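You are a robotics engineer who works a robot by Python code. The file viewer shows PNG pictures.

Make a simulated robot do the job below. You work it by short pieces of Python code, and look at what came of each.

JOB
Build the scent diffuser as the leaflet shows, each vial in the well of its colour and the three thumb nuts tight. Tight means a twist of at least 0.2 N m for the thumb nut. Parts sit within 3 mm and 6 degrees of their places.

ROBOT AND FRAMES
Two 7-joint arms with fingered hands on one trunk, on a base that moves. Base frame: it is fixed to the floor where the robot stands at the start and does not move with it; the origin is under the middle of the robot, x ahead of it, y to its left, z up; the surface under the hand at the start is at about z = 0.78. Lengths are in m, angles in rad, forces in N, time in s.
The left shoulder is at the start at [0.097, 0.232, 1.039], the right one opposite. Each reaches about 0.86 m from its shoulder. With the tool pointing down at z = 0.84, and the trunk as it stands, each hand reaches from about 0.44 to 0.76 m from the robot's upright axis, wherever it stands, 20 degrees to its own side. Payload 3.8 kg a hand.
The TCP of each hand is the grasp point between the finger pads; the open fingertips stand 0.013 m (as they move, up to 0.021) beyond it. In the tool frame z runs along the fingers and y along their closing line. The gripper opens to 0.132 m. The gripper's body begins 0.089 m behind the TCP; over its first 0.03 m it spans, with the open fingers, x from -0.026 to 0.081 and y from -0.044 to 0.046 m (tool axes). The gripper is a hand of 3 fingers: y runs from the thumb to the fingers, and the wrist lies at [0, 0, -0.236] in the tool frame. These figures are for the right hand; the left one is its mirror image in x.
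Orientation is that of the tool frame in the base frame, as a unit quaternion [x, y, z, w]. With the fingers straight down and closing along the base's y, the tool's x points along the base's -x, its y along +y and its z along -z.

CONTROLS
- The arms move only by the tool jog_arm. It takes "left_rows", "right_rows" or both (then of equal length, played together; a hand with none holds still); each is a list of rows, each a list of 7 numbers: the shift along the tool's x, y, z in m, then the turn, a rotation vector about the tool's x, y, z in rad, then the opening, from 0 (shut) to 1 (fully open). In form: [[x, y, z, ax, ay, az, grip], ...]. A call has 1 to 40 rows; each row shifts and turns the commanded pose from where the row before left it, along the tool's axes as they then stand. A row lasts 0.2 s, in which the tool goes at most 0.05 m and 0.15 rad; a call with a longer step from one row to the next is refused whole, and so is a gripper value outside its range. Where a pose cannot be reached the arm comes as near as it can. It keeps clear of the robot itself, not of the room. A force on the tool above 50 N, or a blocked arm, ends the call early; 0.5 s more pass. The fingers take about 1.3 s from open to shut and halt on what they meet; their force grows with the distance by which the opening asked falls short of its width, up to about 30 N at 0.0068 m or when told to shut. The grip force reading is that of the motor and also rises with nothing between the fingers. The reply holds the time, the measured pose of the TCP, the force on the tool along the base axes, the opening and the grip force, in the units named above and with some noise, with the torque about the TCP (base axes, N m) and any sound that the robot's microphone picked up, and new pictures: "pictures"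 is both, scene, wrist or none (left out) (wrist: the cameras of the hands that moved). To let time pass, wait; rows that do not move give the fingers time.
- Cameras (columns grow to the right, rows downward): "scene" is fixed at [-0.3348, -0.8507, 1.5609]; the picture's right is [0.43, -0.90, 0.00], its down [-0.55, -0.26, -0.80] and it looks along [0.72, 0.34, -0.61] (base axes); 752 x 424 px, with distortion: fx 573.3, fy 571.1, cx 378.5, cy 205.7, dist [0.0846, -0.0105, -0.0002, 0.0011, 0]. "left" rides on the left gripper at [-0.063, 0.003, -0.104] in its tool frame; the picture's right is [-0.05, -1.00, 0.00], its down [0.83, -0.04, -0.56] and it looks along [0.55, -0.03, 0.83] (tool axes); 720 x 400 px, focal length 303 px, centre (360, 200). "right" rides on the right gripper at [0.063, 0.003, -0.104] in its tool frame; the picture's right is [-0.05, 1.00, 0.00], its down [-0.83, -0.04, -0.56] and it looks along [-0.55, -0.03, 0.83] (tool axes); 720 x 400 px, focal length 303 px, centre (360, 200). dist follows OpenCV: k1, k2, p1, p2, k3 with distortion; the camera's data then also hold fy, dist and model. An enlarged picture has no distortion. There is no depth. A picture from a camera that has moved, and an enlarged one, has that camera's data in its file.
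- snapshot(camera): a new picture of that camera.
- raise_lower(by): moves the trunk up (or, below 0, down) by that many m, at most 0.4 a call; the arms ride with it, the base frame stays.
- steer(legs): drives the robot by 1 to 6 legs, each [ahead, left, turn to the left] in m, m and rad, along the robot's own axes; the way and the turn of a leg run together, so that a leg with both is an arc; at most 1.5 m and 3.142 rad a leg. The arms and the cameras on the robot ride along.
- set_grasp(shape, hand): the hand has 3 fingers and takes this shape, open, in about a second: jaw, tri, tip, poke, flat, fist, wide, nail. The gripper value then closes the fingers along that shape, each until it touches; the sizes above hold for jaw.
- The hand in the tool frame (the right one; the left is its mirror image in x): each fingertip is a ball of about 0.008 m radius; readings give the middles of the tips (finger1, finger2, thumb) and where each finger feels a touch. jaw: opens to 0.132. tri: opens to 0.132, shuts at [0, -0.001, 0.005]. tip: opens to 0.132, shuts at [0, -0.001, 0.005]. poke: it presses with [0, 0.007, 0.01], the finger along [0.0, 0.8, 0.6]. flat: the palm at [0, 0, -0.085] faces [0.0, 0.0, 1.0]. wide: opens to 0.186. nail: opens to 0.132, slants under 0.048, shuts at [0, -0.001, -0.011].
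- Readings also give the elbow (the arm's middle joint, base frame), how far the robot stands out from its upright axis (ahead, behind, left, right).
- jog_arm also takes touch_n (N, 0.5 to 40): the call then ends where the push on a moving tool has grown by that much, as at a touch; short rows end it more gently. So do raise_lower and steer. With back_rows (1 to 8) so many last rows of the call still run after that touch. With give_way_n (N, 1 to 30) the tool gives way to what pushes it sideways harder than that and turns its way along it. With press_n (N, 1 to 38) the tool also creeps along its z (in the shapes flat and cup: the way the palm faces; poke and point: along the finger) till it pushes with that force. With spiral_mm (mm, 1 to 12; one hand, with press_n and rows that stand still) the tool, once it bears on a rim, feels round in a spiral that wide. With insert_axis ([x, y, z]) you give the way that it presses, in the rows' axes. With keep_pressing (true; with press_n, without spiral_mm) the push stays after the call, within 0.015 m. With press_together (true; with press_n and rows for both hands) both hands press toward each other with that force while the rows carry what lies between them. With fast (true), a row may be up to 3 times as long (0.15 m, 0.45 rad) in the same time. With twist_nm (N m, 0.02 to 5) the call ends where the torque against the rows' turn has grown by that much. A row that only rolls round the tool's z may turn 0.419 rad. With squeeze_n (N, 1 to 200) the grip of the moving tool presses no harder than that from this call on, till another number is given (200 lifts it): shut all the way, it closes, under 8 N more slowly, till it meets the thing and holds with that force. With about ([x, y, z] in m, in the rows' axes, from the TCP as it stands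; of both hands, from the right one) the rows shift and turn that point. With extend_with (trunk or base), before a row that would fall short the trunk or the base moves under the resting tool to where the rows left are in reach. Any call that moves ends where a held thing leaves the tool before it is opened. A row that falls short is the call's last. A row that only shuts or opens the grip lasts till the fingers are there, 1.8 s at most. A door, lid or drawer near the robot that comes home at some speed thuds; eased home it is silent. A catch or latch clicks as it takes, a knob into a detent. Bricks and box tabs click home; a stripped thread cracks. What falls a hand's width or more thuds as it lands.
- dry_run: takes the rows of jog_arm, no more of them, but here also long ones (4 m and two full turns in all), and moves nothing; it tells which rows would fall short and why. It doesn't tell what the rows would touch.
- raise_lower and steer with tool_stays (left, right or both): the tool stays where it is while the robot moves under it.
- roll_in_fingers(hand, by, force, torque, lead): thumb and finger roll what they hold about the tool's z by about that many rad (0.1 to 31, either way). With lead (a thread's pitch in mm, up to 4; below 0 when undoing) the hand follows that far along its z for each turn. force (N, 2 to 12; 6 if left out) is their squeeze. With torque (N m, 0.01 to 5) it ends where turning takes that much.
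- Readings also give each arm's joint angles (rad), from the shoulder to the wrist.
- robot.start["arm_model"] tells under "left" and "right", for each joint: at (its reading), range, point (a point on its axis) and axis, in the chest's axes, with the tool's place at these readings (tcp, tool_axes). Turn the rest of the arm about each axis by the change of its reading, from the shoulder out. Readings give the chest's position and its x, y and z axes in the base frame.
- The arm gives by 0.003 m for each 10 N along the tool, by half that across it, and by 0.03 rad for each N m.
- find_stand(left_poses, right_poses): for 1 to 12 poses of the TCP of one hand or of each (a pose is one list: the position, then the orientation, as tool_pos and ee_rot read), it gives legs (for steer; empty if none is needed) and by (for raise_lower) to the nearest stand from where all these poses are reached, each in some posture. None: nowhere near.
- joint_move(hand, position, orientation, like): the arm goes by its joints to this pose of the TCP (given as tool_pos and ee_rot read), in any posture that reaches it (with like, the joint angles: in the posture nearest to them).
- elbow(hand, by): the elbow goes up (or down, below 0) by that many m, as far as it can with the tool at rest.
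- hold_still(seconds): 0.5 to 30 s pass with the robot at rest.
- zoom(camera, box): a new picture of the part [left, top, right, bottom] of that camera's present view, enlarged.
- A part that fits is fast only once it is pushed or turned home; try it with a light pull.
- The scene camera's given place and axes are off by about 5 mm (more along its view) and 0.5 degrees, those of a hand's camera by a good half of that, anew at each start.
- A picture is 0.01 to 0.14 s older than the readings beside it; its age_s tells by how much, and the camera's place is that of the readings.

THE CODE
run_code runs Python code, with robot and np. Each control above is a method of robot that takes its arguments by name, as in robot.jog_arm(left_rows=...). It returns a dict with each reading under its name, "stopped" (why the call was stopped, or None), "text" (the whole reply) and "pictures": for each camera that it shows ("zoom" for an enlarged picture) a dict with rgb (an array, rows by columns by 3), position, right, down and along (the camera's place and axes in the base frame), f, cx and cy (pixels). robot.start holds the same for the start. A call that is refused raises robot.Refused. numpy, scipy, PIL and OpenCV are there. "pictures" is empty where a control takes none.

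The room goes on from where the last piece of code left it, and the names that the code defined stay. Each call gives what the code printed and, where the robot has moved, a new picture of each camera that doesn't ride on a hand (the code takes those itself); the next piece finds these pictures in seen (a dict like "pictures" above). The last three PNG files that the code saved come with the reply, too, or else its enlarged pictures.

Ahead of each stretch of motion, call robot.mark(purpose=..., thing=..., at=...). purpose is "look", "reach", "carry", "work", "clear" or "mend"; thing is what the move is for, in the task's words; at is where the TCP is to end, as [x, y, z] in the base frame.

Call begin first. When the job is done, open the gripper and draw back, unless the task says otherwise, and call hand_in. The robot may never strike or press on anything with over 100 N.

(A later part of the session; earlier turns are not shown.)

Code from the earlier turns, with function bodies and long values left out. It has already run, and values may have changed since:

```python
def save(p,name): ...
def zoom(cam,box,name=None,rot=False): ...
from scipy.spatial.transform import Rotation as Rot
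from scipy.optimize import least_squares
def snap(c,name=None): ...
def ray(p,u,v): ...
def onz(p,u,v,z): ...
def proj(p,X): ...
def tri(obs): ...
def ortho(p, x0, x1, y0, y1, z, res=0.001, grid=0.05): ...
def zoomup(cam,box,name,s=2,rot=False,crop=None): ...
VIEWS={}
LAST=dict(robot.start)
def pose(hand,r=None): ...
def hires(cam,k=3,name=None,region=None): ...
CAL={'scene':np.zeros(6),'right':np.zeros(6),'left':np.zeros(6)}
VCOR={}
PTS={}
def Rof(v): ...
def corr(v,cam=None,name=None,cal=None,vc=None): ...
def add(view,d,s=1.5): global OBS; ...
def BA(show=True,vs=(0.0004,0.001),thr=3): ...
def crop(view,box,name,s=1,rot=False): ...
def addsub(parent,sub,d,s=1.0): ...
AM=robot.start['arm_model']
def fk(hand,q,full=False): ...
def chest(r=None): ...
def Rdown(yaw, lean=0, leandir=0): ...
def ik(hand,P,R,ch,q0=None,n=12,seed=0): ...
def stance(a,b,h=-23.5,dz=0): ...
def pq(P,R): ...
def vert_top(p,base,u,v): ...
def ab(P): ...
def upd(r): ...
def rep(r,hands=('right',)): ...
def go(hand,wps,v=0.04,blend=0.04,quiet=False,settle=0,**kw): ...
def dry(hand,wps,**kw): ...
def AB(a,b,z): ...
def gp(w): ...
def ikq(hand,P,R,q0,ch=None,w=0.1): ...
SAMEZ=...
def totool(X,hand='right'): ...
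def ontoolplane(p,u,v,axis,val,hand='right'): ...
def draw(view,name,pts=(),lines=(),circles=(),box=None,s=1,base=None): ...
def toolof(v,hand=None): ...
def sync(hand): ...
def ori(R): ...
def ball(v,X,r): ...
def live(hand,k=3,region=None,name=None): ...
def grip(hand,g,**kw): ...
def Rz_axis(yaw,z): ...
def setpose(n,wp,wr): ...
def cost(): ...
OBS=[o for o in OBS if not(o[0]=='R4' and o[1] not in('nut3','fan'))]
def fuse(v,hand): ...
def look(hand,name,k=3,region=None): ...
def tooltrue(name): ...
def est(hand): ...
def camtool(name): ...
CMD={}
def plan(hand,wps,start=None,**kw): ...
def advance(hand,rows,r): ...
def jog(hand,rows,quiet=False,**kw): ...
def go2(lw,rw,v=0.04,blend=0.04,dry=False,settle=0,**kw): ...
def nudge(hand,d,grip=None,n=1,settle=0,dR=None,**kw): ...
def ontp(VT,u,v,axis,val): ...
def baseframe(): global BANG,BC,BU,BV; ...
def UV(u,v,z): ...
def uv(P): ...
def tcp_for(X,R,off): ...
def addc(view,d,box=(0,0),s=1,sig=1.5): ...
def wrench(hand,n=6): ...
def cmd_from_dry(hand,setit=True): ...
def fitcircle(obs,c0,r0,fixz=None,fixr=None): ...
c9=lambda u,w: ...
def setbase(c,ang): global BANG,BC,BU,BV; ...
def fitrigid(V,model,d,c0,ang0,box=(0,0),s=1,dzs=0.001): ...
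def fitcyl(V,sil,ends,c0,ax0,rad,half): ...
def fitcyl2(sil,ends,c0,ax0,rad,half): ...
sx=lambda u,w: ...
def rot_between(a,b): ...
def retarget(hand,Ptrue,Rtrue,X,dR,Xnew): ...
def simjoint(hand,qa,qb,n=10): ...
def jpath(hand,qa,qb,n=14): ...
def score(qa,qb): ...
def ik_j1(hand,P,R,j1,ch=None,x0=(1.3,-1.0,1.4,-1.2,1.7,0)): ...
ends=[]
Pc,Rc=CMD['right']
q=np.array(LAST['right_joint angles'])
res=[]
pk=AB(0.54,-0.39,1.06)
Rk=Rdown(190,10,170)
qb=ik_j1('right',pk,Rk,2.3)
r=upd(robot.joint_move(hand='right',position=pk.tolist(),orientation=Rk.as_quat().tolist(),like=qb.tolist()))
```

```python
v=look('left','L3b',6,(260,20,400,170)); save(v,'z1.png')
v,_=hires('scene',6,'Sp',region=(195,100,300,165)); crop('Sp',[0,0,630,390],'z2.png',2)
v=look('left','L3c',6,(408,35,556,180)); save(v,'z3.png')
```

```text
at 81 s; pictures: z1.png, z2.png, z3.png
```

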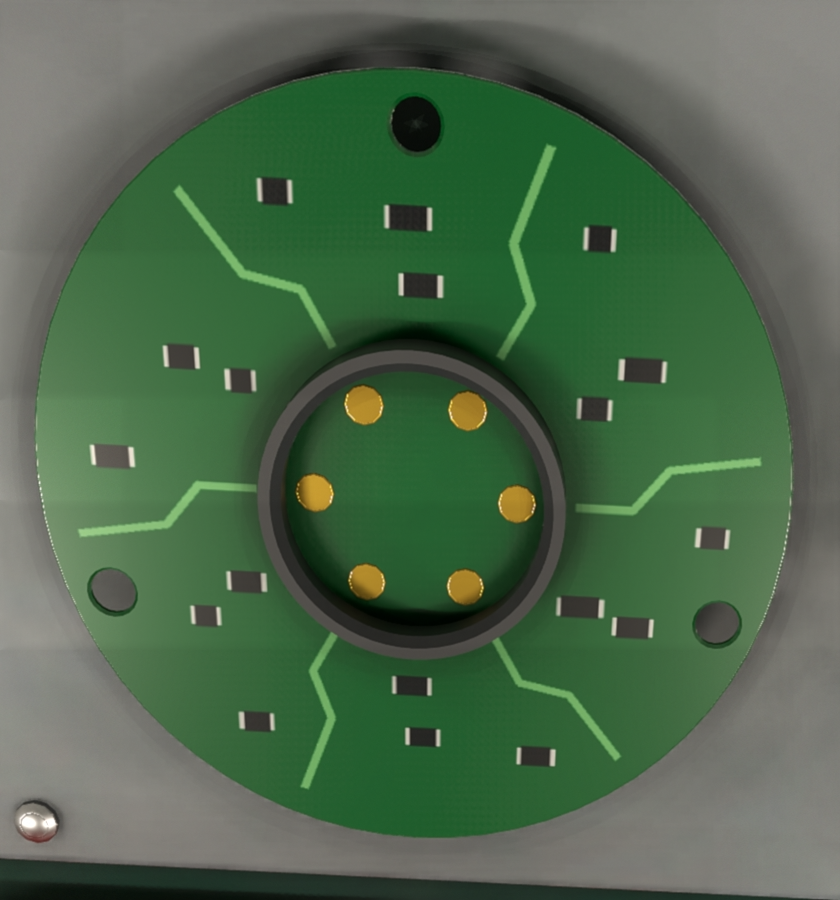

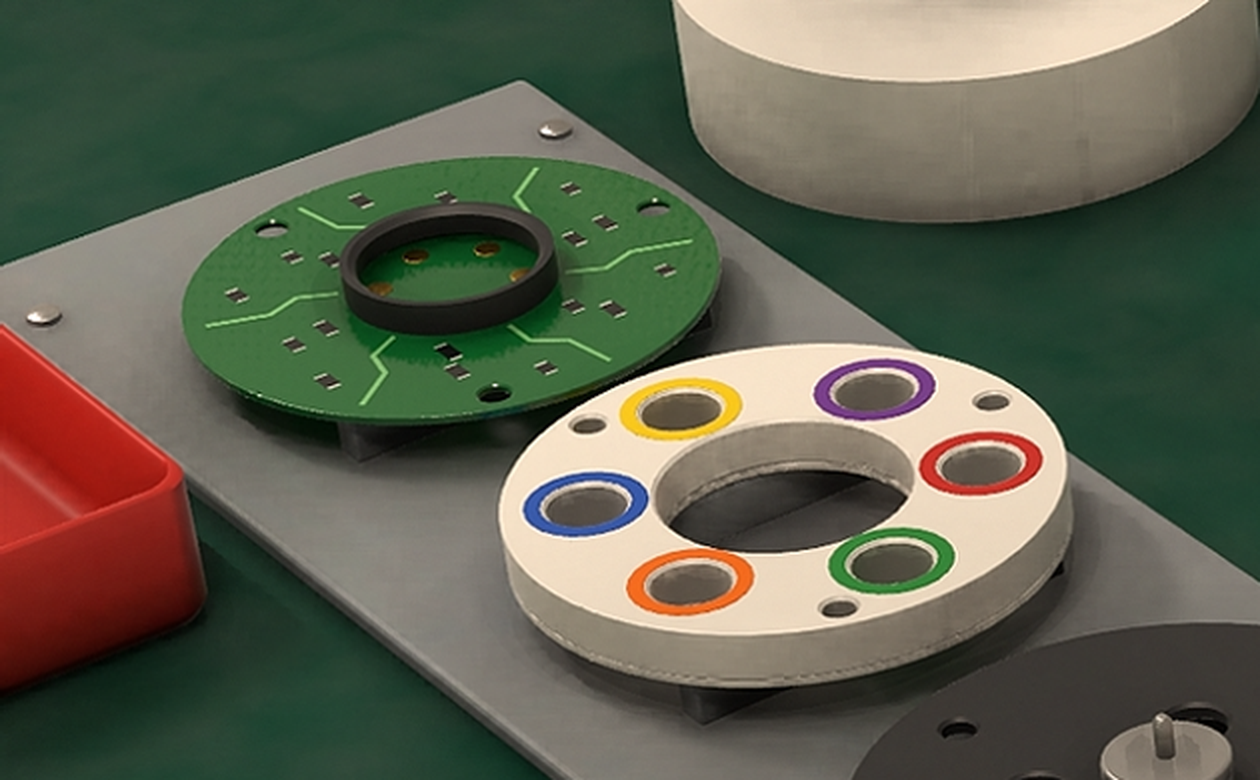

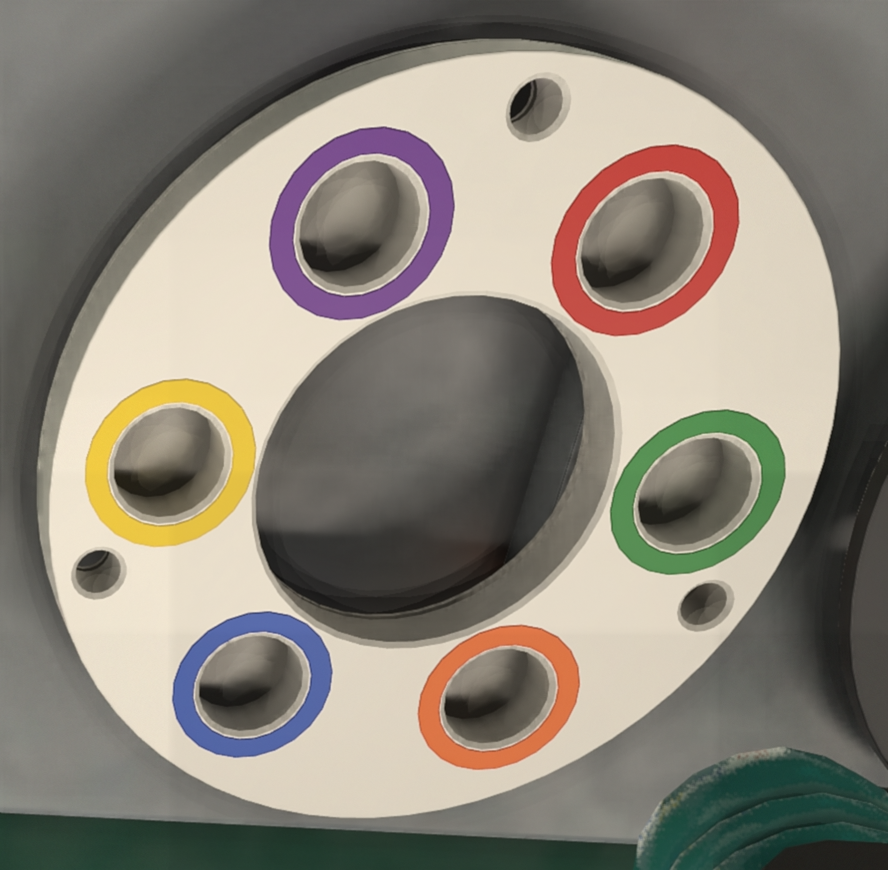

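```python
addsub('L3','L3b',dict(pcbB=(416,125),pcbA=(113,592),pcbC=(717,624),scrFL=(37,822),pad1=(363,405),pad2=(467,411),pad3=(314,493),pad4=(516,504),pad5=(366,582),pad6=(465,586)))
addsub('L3','L3c',dict(rgB=(538,107),rgA=(98,573),rgC=(706,606),wP=(361,224),wR=(644,241),wY=(170,464),wG=(697,493),wB=(251,684),wO=(498,698)))
addsub('S0','Sp',{k:((u+.5)/2-.5,(w+.5)/2-.5) for k,(u,w) in dict(pcbA=(272,227),pcbB=(653,205),pcbC=(494,392),scrBL=(555,130),scrFL=(43,317),rgA=(587,424),rgB=(991,401),rgC=(838,608),wP=(875,390),wR=(981,464),wY=(681,409),wG=(892,561),wB=(586,505),wO=(690,583),pad1=(415,256),pad2=(486,249)).items()})
addc('R14',dict(sp3=(521,13),sp2=(491,102),sp1=(466,179),nut3=(567,179),scrFR=(754,85),scrD2=(1071,35)),(0,0),0.65,2.0)
SAMEZ+=[['pad%d'%i for i in range(1,7)]]
BA(vs=(0.0005,0.001))
def circ3(A,B,C):
    A,B,C=[np.array(x)[:2] for x in(A,B,C)]; c=np.linalg.solve(2*np.array([B-A,C-A]),[B@B-A@A,C@C-A@A]); v=A-C
    return c,np.degrees(np.arctan2(-v[0],v[1])),np.linalg.norm(A-c)
for n in('pcb','rg'): print(n,circ3(*[PTS[n+k] for k in 'ABC']),PTS[n+'A'][2])
Vb=corr(VIEWS['L3b'],name='L3'); Vc=corr(VIEWS['L3c'],name='L3'); zp=PTS['pcbA'][2]; zr=PTS['rgA'][2]
print('pcb',fitcircle([(Vb,*p) for p in[(37,440),(400,68),(792,480),(430,837),(150,165),(680,200),(690,735),(140,700)]],(0.73,0.07,zp),0.06,fixz=zp)[:2])
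print('hole',np.linalg.norm(onz(Vb,88,592,zp)-onz(Vb,138,592,zp)),'socket',np.linalg.norm(onz(Vb,258,500,zp+.008)-onz(Vb,566,508,zp+.008)),np.linalg.norm(onz(Vb,272,500,zp+.008)-onz(Vb,552,508,zp+.008)),np.linalg.norm(onz(Vb,286,490,zp+.003)-onz(Vb,543,498,zp+.003)))
print('ring',fitcircle([(Vc,*p) for p in[(50,500),(510,51),(839,360),(365,817),(760,150)]],(0.67,-0.05,zr),0.06,fixz=zr)[:2],'inner',np.linalg.norm(onz(Vc,258,465,zr)-onz(Vc,612,484,zr)))
print('well',np.linalg.norm(onz(Vc,108,464,zr)-onz(Vc,232,466,zr)),np.linalg.norm(onz(Vc,113,464,zr)-onz(Vc,226,466,zr)),'hole',np.linalg.norm(onz(Vc,72,573,zr)-onz(Vc,125,574,zr)))
S2=corr('S2')
print('cap',fitcircle([(S2,*p) for p in[(609,160),(701,194),(801,142),(650,187),(760,182)]],(0.86,0.03,0.78),0.068,fixz=0.781)[:2],'bin',ab(onz(corr('L2'),712,578,0.81)),ab(onz(corr('L2'),1150,598,0.81)))
```

```text
scene [ 1.9 -1.1 -1.  -5.3  8.3  7.6] sd [1.7 2.1 2.3 1.5 1.5 1.5]
right [ 3.  -1.2  2.8  3.4 -2.   4.6] sd [0.4 1.  1.7 1.2 1.3 1.4]
left [-0.6  5.2 -1.9  1.4  0.  -1.2] sd [0.9 1.5 1.7 1.9 1.9 1.7]
L0 14 rms 1.11 [-0.5  0.3 -0.   0.3  0.4 -0.6] [('bosA', [-2.8, -2.5])]
L1 7 rms 0.66 [ 0.1 -0.3  0.1  0.  -0.2  0.2] []
L2 20 rms 0.47 [-0.1  0.   0.1 -0.1  0.3  0.2] []
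L3 19 rms 0.24 [ 0.4 -0.2 -0.  -0.3 -0.4  0.2] []
R0 29 rms 0.64 [ 0.   0.3  0.  -0.5  0.5 -0.1] []
R1 26 rms 5.12 [-0.  -0.3  0.6  0.6 -0.6 -0.4] [('scrD2', [-36.5, -0.1])]
R14 6 rms 1.97 [-0.   0.5 -0.6  0.4  0.2 -0.2] [('scrD2', [-4.9, 2.6])]
R2 14 rms 0.53 [-0.2  0.1 -0.1  0.2  0.   0.2] []
R3 3 rms 0.32 [ 0.5 -0.1  0.1 -0.2 -0.2  0. ] []
R4 8 rms 0.52 [-0.1 -0.9  0.2 -0.4 -0.3  0.1] []
R5 4 rms 0.37 [-0.1 -0.1 -0.1 -0.1  0.1 -0. ] []
R9 5 rms 0.34 [ 0.1  0.4 -0.2  0.1  0.   0.3] []
S0 56 rms 1.97 [0. 0. 0. 0. 0. 0.] [('pad1', [17.1, -2.2]), ('pad2', [8.5, 5.8])]
pcb (array([0.7246, 0.075 ]), np.float64(-23.41294458668256), np.float64(0.05214227255385024)) 0.7997039023629303
rg (array([ 0.6684, -0.0539]), np.float64(-23.51957168158601), np.float64(0.05229066659031328)) 0.8104524277847092
pcb (array([0.7244, 0.0749, 0.7997]), np.float64(0.05889452813720011))
hole 0.008093741824943702 socket 0.047086580695987625 0.04280256738300561 0.03986402631586808
ring (array([ 0.6685, -0.0538,  0.8105]), np.float64(0.05894045217506284)) inner 0.055218466293085
well 0.019093289879854838 0.017403780547883274 hole 0.00844412791040467
cap (array([0.8832, 0.041 , 0.781 ]), np.float64(0.0684109910227866)) bin [0.536  0.4571] [0.5364 0.2984]
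at 81 s; pictures: none, as the robot has not moved
```

```python
OBS=[o for o in OBS if not((o[0]=='S0' and o[1][:3]=='pad') or (o[0]=='R14' and o[1]=='scrD2'))]
for k in list(PTS):
    if k[:3]=='pad' or k=='scrD2': PTS.pop(k)
BA(show=False,vs=(0.0005,0.001)); print(CAL['left']*1000,CAL['right']*1000)
cp,ap,_=circ3(*[PTS['pcb'+k] for k in 'ABC']); zp=PTS['pcbA'][2]; print(cp,ap,zp,circ3(*[PTS['rg'+k] for k in 'ABC']),PTS['rgA'][2])
Ph=np.array([*cp,0.85]); Rh=Rdown(ap+145)
robot.mark(purpose='reach',thing='circuit board',at=[*map(float,cp),0.801])
r=go('left',[(Ph+[0,0,0.05],Rh,None),(Ph,None,None)],v=0.03,blend=0.03)
v=look('left','L4'); P,R=tooltrue('L4'); print(P,ori(R),LAST['left_fingertips'])
draw('L4','z1.png',pts=[PTS[k] for k in PTS if k[:3] in('pcb','pad','scr') or k[:2]=='rg' or k[0]=='w'],circles=[ball(corr('L4'),P+R.apply(t),0.008) for t in [[-.012,.074,.005],[.012,.074,.005],[0,-.075,.004]]],box=(300,0,1900,900),s=0.9)
```

```text
[-0.4913  5.2539 -1.8576  1.071  -0.0389 -0.9058] [ 3.1439 -1.037   2.6966  3.5539 -1.4506  4.1295]
[0.7243 0.0749] -23.434594837161068 0.7998487069119943 (array([ 0.6682, -0.0538]), np.float64(-23.5412961196366), np.float64(0.05226343639613744)) 0.8106549658290255
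stopped: None | t 83.7
 left P [0.7233 0.0743 0.8496] yaw 121.3 zaxis [ 0.005 -0.003 -1.   ] F [-0.2, 0.4, -0.3] T [0.02, 0.03, -0.01] gap 0.1321 gf 0.0 q [2.05, 1.29, -1.43, 1.27, -1.39, 1.55, -0.18]
 note: left joints allow a turn about the tool's z of: [2.793, -3.142]
[0.7227 0.0745 0.8498] yaw 121.31 z [ 0.0051 -0.0005 -1.    ] [[-0.012, 0.0729, 0.0054], [0.0124, 0.074, 0.0051], [0.0002, -0.0747, 0.0039]]
at 84 s; pictures: scene, z1.png
```

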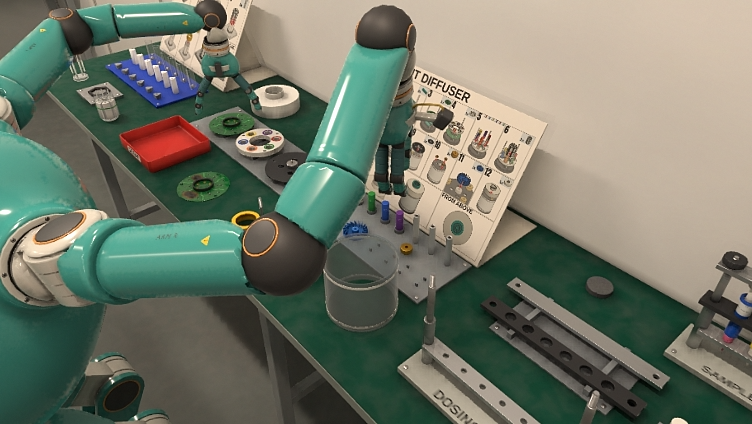

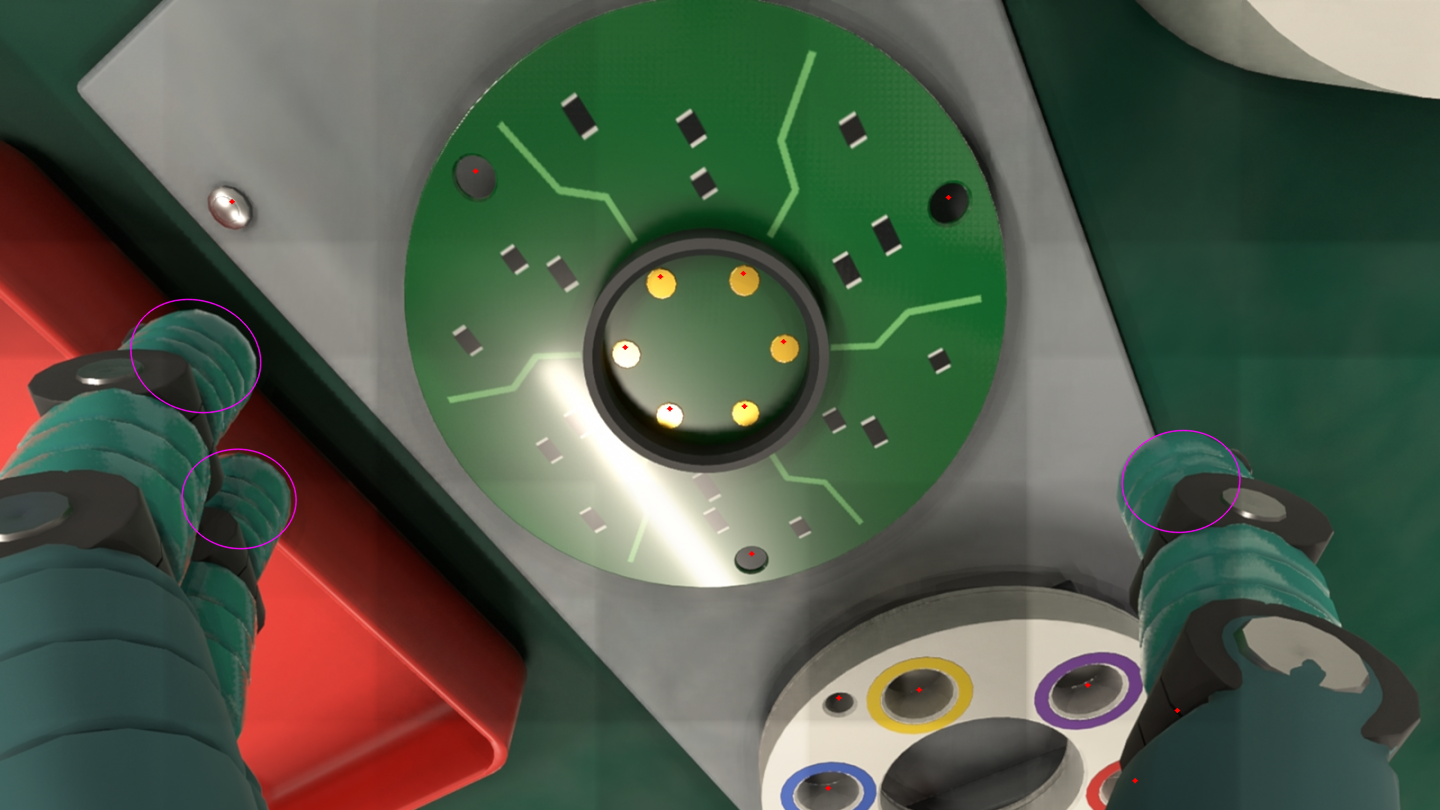

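```python
addc('L4',dict(pcbA=(475,177),pcbB=(950,203),pcbC=(751,559),scrFL=(230,207),pad3=(661,283),pad1=(744,280),pad2=(784,349),pad4=(745,413),pad6=(669,415),pad5=(626,354),rgA=(839,703),wY=(920,695),wP=(1088,690)),(300,0),0.9,1.0)
BA(show=False,vs=(0.0005,0.001)); print(CAL['left']*1000,VCOR['L4']*1000)
cp,ap,_=circ3(*[PTS['pcb'+k] for k in 'ABC']); zp=PTS['pcbA'][2]; print(cp,ap,zp,PTS['rgA'][2],PTS['scrFL'])
P,R=tooltrue('L4'); print(P,ori(R),CMD['left'][0])
draw('L4','z1.png',circles=[ball(corr('L4'),P+R.apply(t),0.008) for t in [[-.012,.074,.005],[.012,.074,.005],[0,-.075,.004]]],box=(350,280,1750,680),s=0.9)
```

```text
[-0.059   4.7638 -1.3797  0.579   0.2831 -0.6251] [ 0.0791  0.0923 -0.4954  0.1248 -0.1638  0.0038]
[0.7243 0.0742] -23.502311664700354 0.8002180109734676 0.8109142547728116 [0.6912 0.1651 0.7862]
[0.7228 0.0746 0.8493] yaw 121.31 z [ 0.0053 -0.0004 -1.    ] [0.7243 0.0749 0.85  ]
at 84 s; pictures: z1.png
```

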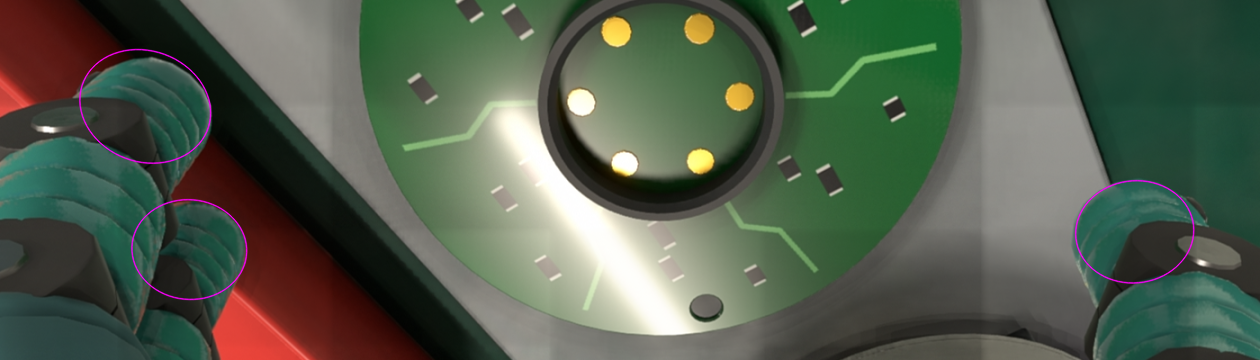

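```python
def toward(hand,view,Pnew,Rnew=None):
    """commanded pose that brings the true pose (from the view) to Pnew,Rnew"""
    P,R=tooltrue(view); Pc,Rc=CMD[hand]
    return Pc+(np.array(Pnew)-P),(Rc if Rnew is None else Rnew*R.inv()*Rc)
Pt,Rt=toward('left','L4',[*cp,0.8035],Rdown(ap+145))
rows=plan('left',[(Pt+[0,0,.015],Rt,None),(Pt,None,None)],v=0.02,blend=0.01)+[[0]*6+[1.0],[0]*7]
r=jog('left',rows,squeeze_n=10); print(r['left_fingertips'],r.get('left_touch'))
p=zoom('left',[60,0,660,333]); save(p,'z1.png')
```

```text
stopped: None | t 86.2
 left P [0.7251 0.0756 0.8059] yaw 121.9 zaxis [-0.007  0.002 -1.   ] F [-0.9, -0.6, 0.8] T [-0.01, -0.03, 0.01] gap 0.1129 gf 10.2 q [1.97, 1.26, -1.44, 1.26, -1.41, 1.48, -0.18]
 note: left joints allow a turn about the tool's z of: [2.793, -3.142]
[[-0.0117, 0.0632, 0.0055], [0.0117, 0.063, 0.0058], [-0.0001, -0.0658, 0.0047]] [[-0.0099, 0.0571, 0.0061], [0.0104, 0.057, 0.0065], [0.0001, -0.0588, 0.0053]]
at 86 s; pictures: scene, z1.png
```

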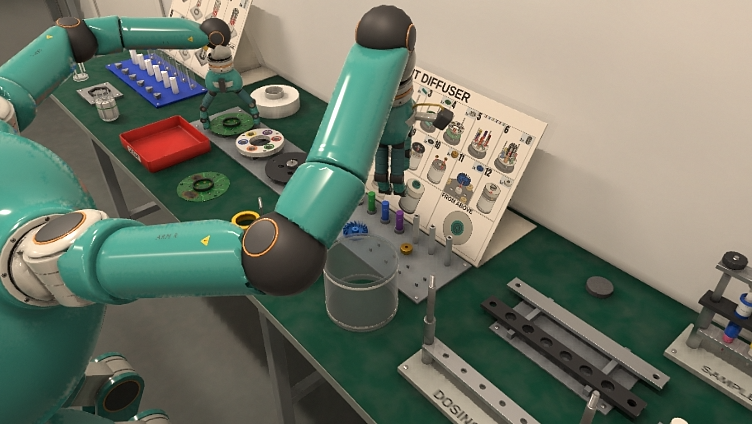

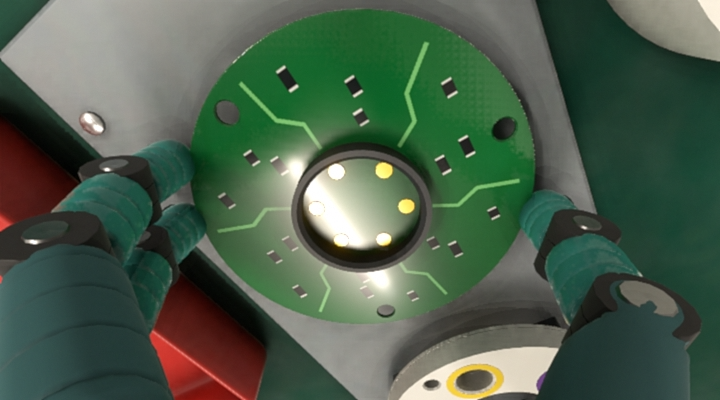

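```python
setbase([0.3402,-0.3484],-17.35)
Pc=CMD['left'][0]; Rb=Rdown(BANG+145); Ph=UV(0,0,0.952)
robot.mark(purpose='carry',thing='circuit board',at=UV(0,0,0.831).tolist())
wps=[(Pc+[0,0,0.07],None,None),(AB(0.50,-0.02,0.975),Rb,None),(UV(0,0,0.975),None,None),(Ph,None,None,0.015)]
dry('left',wps,blend=[0.05,0.06,0.015])
r=go('left',wps,v=0.04,blend=[0.05,0.06,0.015]); print(r['left_fingertips'],r.get('left_touch'))
v=look('left','L5'); crop('L5',[200,0,1960,1200],'z1.png',0.75)
v=look('right','R15',6,(285,225,435,360)); save(v,'z2.png')
```

```text
20 every row is in reach
left fingertips at the last pose, as now bent (base frame): [[0.31, -0.292, 0.946], [0.291, -0.307, 0.946], [0.38, -0.401, 0.947]]
stopped: stopped in row 3 (left hand): the held thing left the tool; the commanded pose is now the measured one | t 87.1
 left P [0.7256 0.075  0.8339] yaw 121.9 zaxis [-0.008 -0.    -1.   ] F [-0.5, 0.2, 0.4] T [-0.01, 0.01, -0.03] gap 0.0845 gf 0.0 q [2.01, 1.27, -1.41, 1.25, -1.4, 1.54, -0.18]
 note: left joints allow a turn about the tool's z of: [2.793, -3.142] / stopped in row 3 (left hand): the held thing left the tool; the commanded pose is now the measured one
[[-0.0122, 0.0492, 0.0048], [0.0117, 0.0499, 0.0052], [0.0001, -0.0527, 0.0042]] None
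at 90 s; pictures: scene, z1.png, z2.png
```

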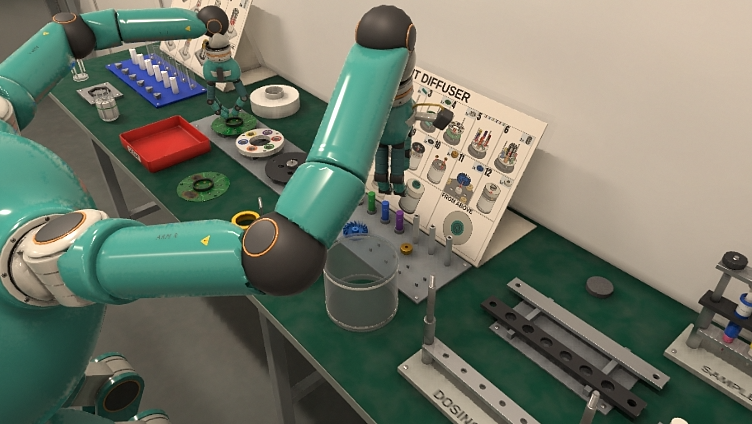

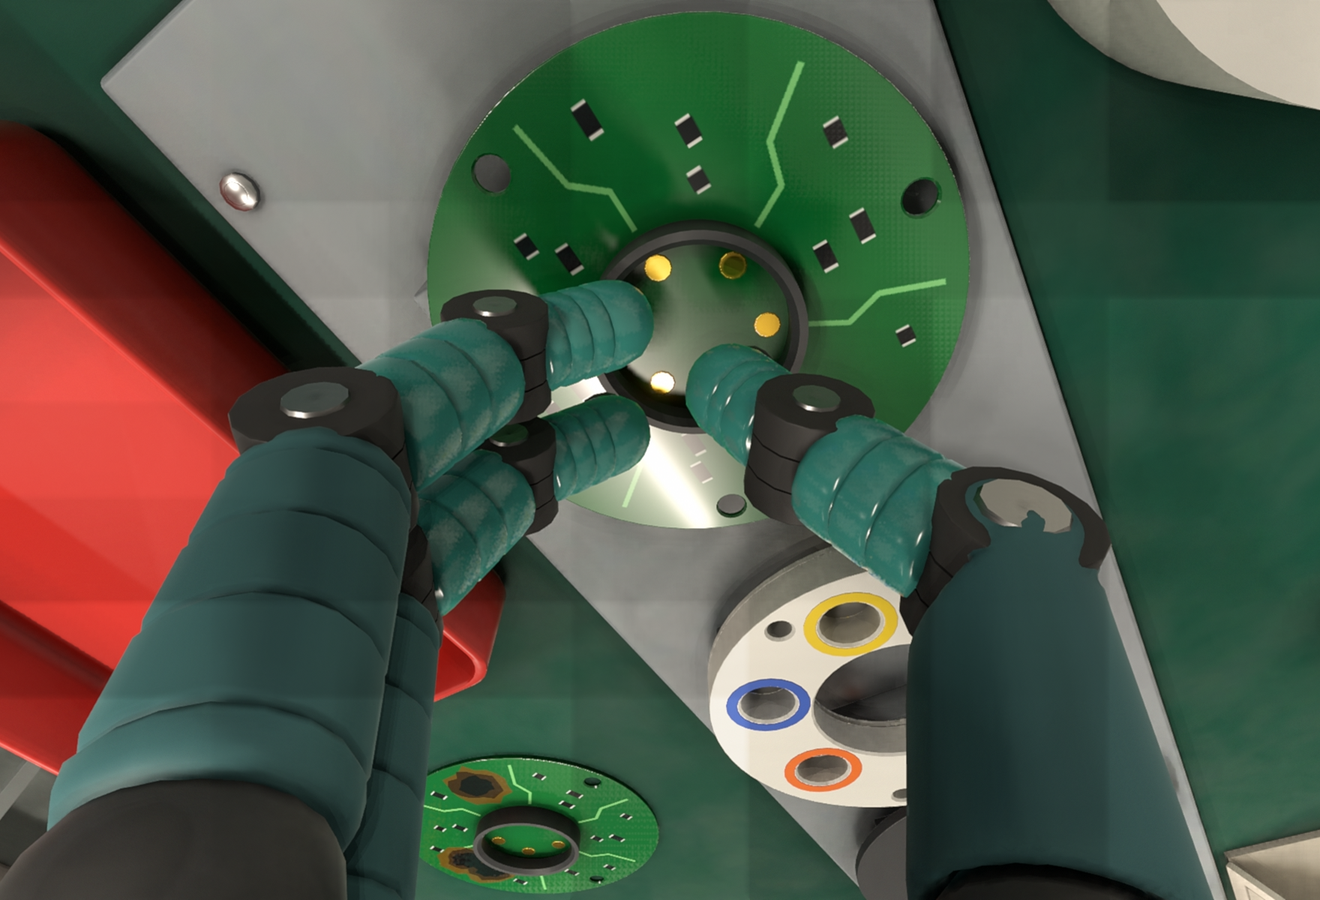

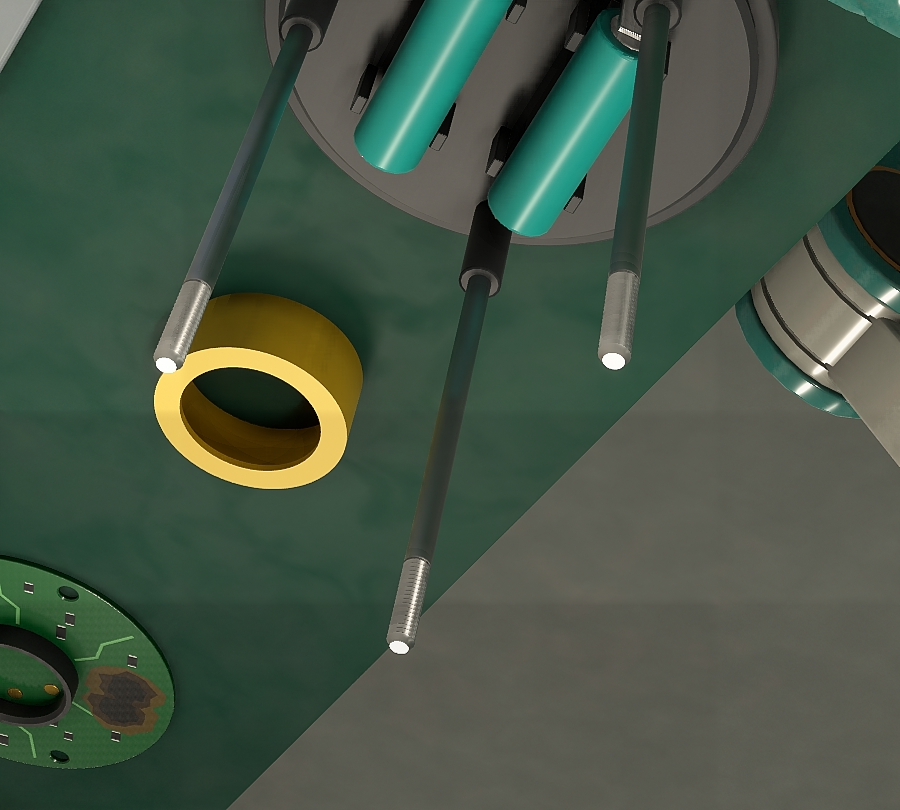

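```python
c0=np.array([*cp,0]); Rp0=Rot.from_euler('z',-ap,degrees=True)
PM={k:tuple(Rp0.apply(PTS[k]-c0)) for k in PTS if k[:3] in('pcb','pad')}; print({k:np.round(v,4).tolist() for k,v in PM.items()})
addc('L5',dict(scrFL=(239,191),rgA=(779,629),wY=(851,624),wB=(768,704),wO=(823,770)),(200,0),0.75,1.2)
BA(show=False,vs=(0.0005,0.001)); print(VCOR['L5']*1000)
c,ang=fitrigid(corr('L5'),PM,dict(pcbA=(491,173),pcbB=(920,196),pcbC=(731,505),pad3=(657,268),pad1=(733,265),pad2=(767,325),pad6=(662,382)),cp,ap,(200,0),0.75)
print(tooltrue('L5')[0],CMD['left'][0],cmd_from_dry('left',False),ori(CMD['left'][1]))
```

```text
{'pcbA': [-0.0178, 0.0488, 0.8002], 'pcbB': [0.052, -0.0001, 0.8003], 'pcbC': [-0.0178, -0.0488, 0.8002], 'pad1': [0.0136, 0.008, 0.8009], 'pad2': [0.0134, -0.0079, 0.8009], 'pad3': [-0.0001, 0.0158, 0.8009], 'pad4': [-0.0001, -0.0157, 0.8009], 'pad5': [-0.0138, 0.0079, 0.8009], 'pad6': [-0.0137, -0.0078, 0.8008]}
[-0.2504  0.577   0.0949  0.3856  0.1017 -0.391 ]
fit [ 0.7283  0.0683 -0.0003] ang -22.91 res {'pcbA': 0.8, 'pcbB': 1.7, 'pcbC': 0.4, 'pad3': 1.0, 'pad1': 1.1, 'pad2': 0.8, 'pad6': 0.2}
[0.7247 0.0754 0.8338] [0.725  0.0748 0.8337] [0.7321 0.0631 0.834 ] yaw 121.87 z [-0.0061  0.0011 -1.    ]
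at 90 s; pictures: scene
```

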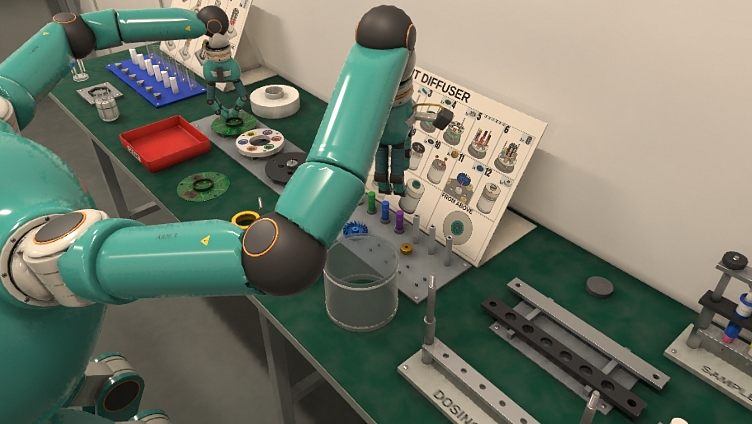

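```python
V=corr('L5'); X=onz(V,415/.75+200,297/.75,0.798); print(ab(X),ab(c),ab(X)-ab(c),np.linalg.norm(ab(X)-ab(c)),np.degrees(np.arctan2(*(ab(X)-ab(c))[::-1])))
v,_=hires('scene',6,'Sp',region=(200,105,295,165)); crop('Sp',[0,0,570,360],'z1.png',2)
Sp=corr('Sp')
p=zoom('left',[200,95,330,167]); save(p,'z2.png')
```

```text
[0.591  0.3903] [0.6407 0.353 ] [-0.0497  0.0373] 0.06214170759143256 143.1420989183253
at 90 s; pictures: z1.png, z2.png
```

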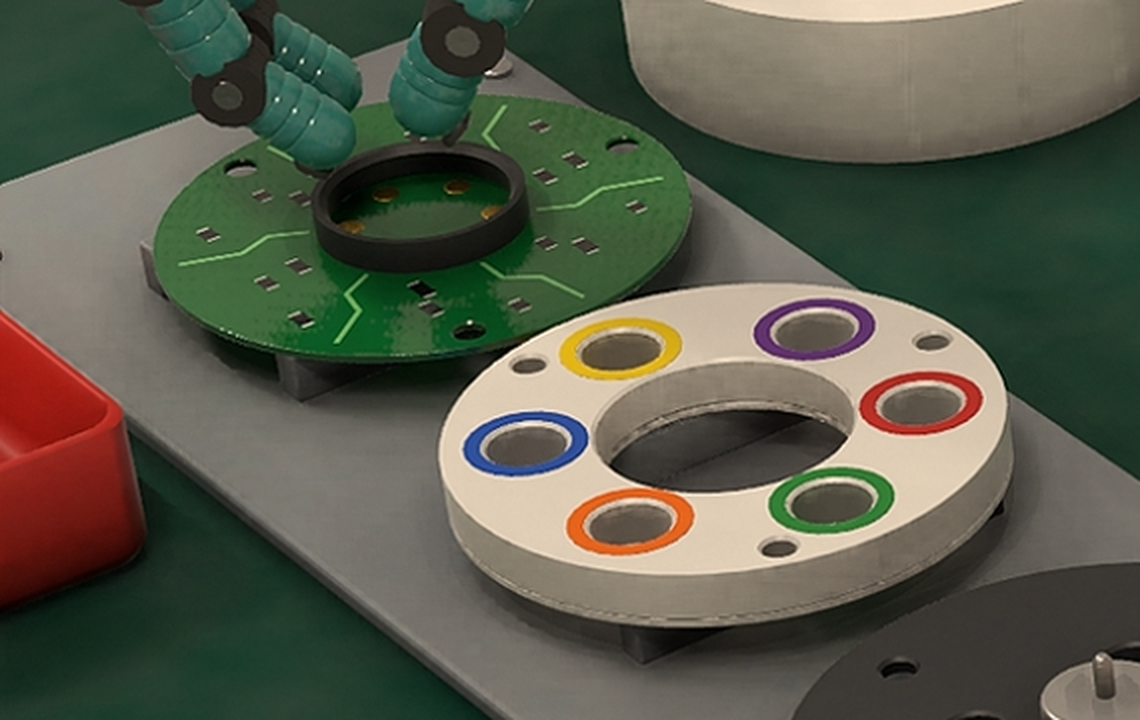

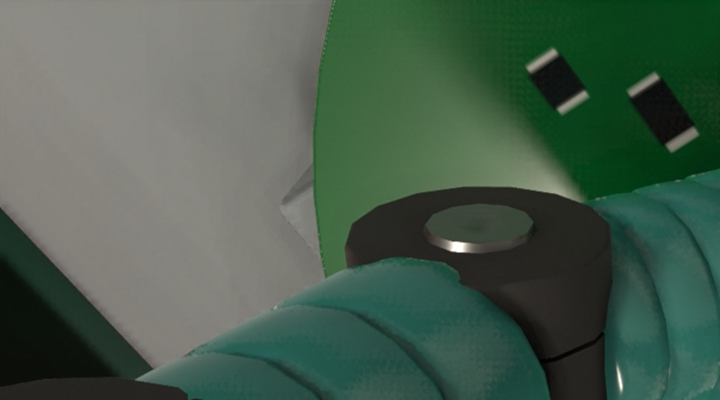

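```python
robot.mark(purpose='mend',thing='circuit board',at=[float(c[0]),float(c[1]),0.801])
cp=c[:2].copy(); ap=ang
Pt,Rt=toward('left','L5',[*cp,0.812]); Rt=Rdown(ap+145)
r=jog('left',[[0]*6+[1.0]]+plan('left',[(Pt+[0,0,0.015],Rt,1.0),(Pt,None,None)],v=0.012,blend=0.006,start=None) if False else [[0]*6+[1.0]],quiet=True)
r=go('left',[(Pt+[0,0,0.016],Rt,1.0),(Pt,None,None)],v=0.012,blend=0.006,quiet=True)
r=nudge('left',[0,0,-0.014],n=5,touch_n=3); print(r.get('left_touch'))
v=look('left','L6',3,(120,0,600,266)); P,R=tooltrue('L6'); print(P,ori(R))
draw('L6','z1.png',pts=[Rot.from_euler('z',ap,degrees=True).apply(PM[k])+[*cp,0] for k in PM],s=0.8)
```

```text
stopped: None | t 93.8
 left P [0.7281 0.0682 0.7993] yaw 121.9 zaxis [ 0.  0. -1.] F [-0.5, 0.1, 1.1] T [0.03, 0.01, -0.02] gap 0.1303 gf 0.1 q [1.95, 1.24, -1.42, 1.24, -1.43, 1.47, -0.18]
 note: left joints allow a turn about the tool's z of: [2.793, -3.142]
[[-0.0121, 0.0734, 0.013], [0.0122, 0.0742, 0.013], None]
[0.7285 0.0686 0.7987] yaw 121.85 z [ 0.0004  0.0008 -1.    ]
at 94 s; pictures: scene, z1.png
```

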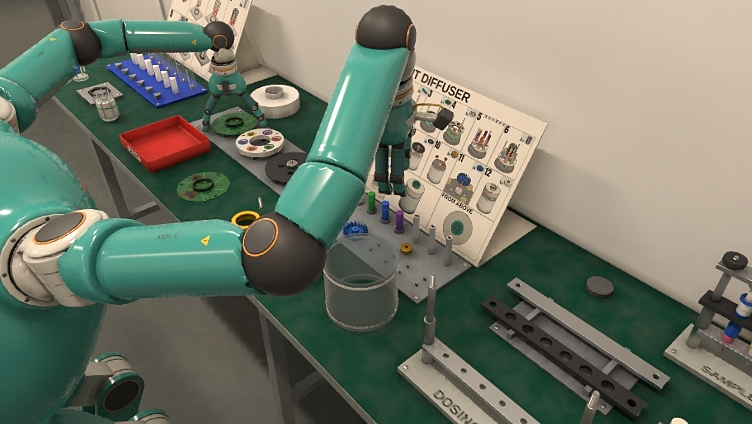

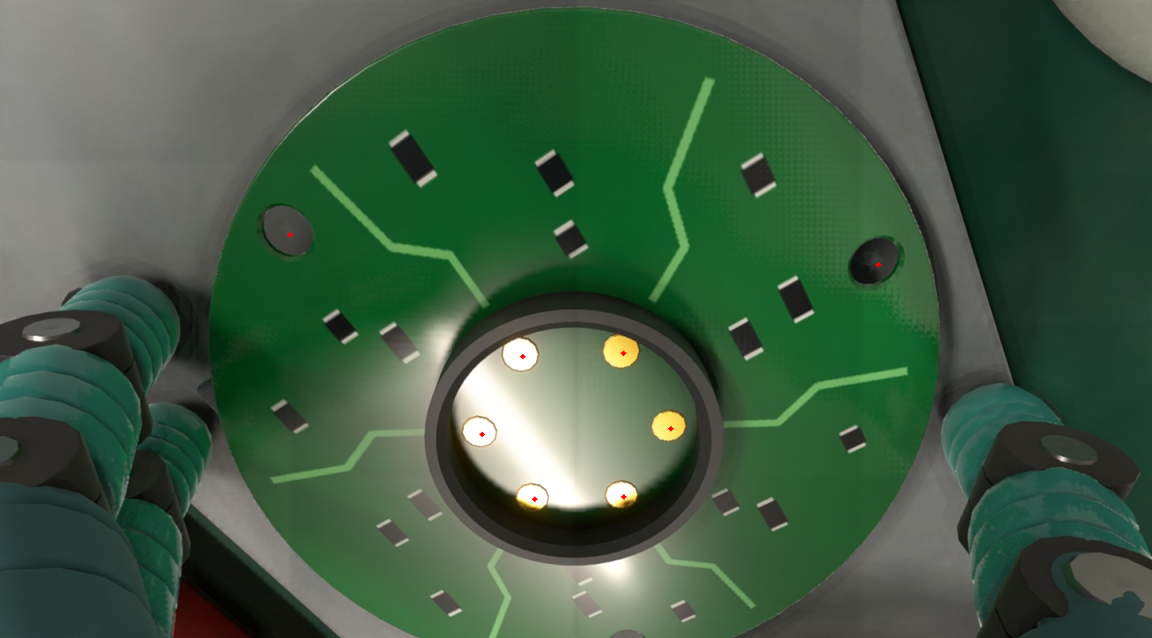

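```python
d=CMD['left'][1].inv().apply([0,0,0.0016])
r=jog('left',[[*map(float,d),0,0,0,gp(.126)],[0]*6+[gp(.098)],[0]*6+[gp(.098)]],squeeze_n=9); print(r['left_fingertips'],r.get('left_touch'))
robot.mark(purpose='carry',thing='circuit board',at=UV(0,0,0.826).tolist())
r=nudge('left',[0,0,0.018],n=3); print(r['left_fingertips'],r.get('left_touch'))
v=look('left','L6',3,(120,0,600,266)); save(v,'z1.png')
```

```text
stopped: None | t 94.9
 left P [0.7287 0.0676 0.8019] yaw 121.9 zaxis [ 0.  0. -1.] F [0.5, 0.2, 2.7] T [-0.09, -0.02, -0.01] gap 0.1248 gf 9.4 q [1.96, 1.24, -1.42, 1.24, -1.43, 1.48, -0.18]
 note: left joints allow a turn about the tool's z of: [2.793, -3.142]
[[-0.0125, 0.066, 0.0069], [0.0123, 0.0655, 0.0067], [0.0002, -0.0649, 0.0082]] [[-0.0109, 0.0606, 0.0042], [0.0092, 0.0605, 0.0056], [-0.0004, -0.0601, 0.0053]]
stopped: None | t 96.0
 left P [0.7281 0.0685 0.8178] yaw 121.9 zaxis [ 0.  0. -1.] F [0.9, 0.0, -0.4] T [0.02, 0.01, 0.01] gap 0.1176 gf 9.0 q [1.98, 1.24, -1.41, 1.24, -1.42, 1.51, -0.18]
 note: left joints allow a turn about the tool's z of: [2.793, -3.142]
[[-0.0121, 0.0649, 0.0054], [0.0126, 0.0652, 0.007], [0.0002, -0.0644, 0.0065]] [[-0.0102, 0.061, -0.0006], [0.0101, 0.0586, 0.0009], [-0.0004, -0.0567, -0.0002]]
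at 96 s; pictures: scene, z1.png
```

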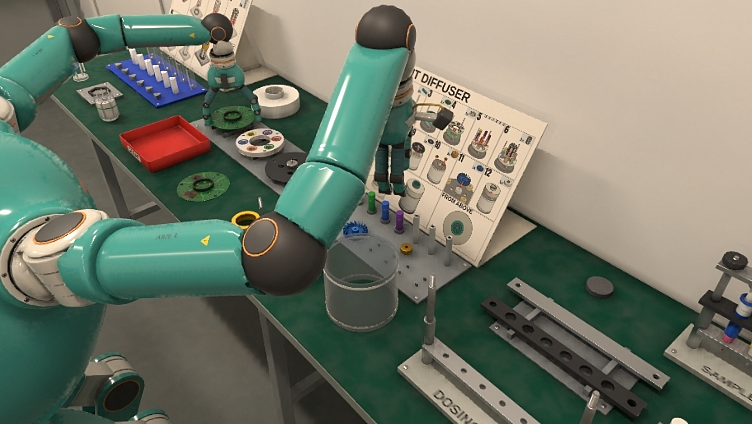

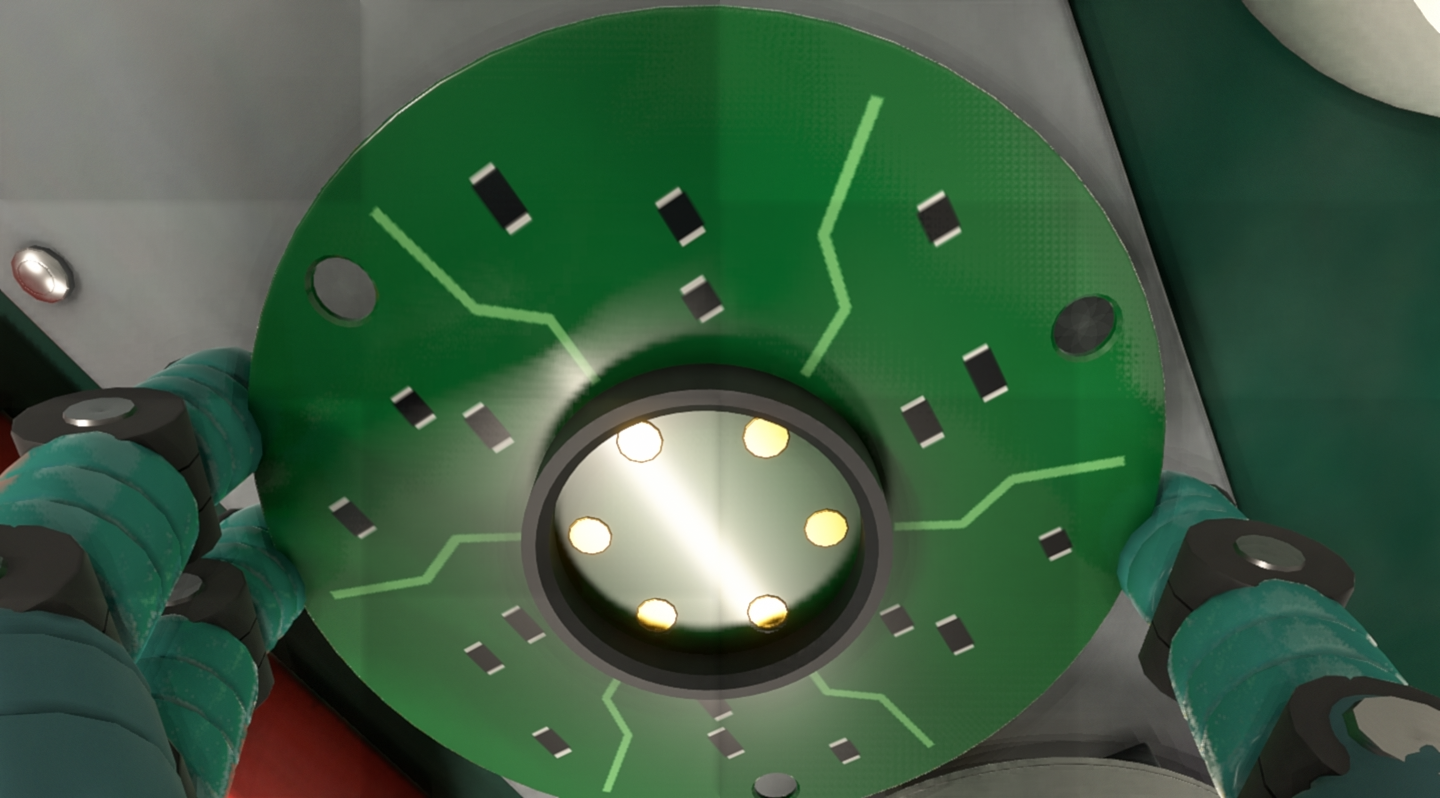

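```python
Pc=CMD['left'][0]; Rb=Rdown(BANG+145); Ph=UV(0,0,0.941)
wps=[(Pc+[0,0,0.05],None,None),(AB(0.50,-0.02,0.97),Rb,None),(UV(0,0,0.97),None,None),(Ph,None,None,0.012)]
r=go('left',wps,v=0.035,blend=[0.04,0.06,0.012],settle=1); print(r['left_fingertips'],r.get('left_touch'))
v=look('left','L7'); crop('L7',[200,0,1960,1200],'z1.png',0.75)
v=look('right','R16',6,(285,250,435,385)); save(v,'z2.png')
```

```text
stopped: None | t 100.7
 left P [ 0.34   -0.3488  0.9397] yaw 127.7 zaxis [ 0.  0. -1.] F [-0.2, 0.0, -0.7] T [-0.02, -0.02, 0.0] gap 0.115 gf 9.5 q [2.5, 0.2, -1.35, 1.12, -1.23, 1.64, 0.96]
 note: left joints allow a turn about the tool's z of: [3.84, -2.269]
[[-0.0121, 0.0649, 0.0054], [0.0114, 0.0651, 0.0058], [-0.0006, -0.0628, 0.0052]] [[-0.0096, 0.0599, -0.0009], [0.0107, 0.0592, -0.0007], [-0.0004, -0.0571, -0.0005]]
at 101 s; pictures: scene, z1.png, z2.png
```

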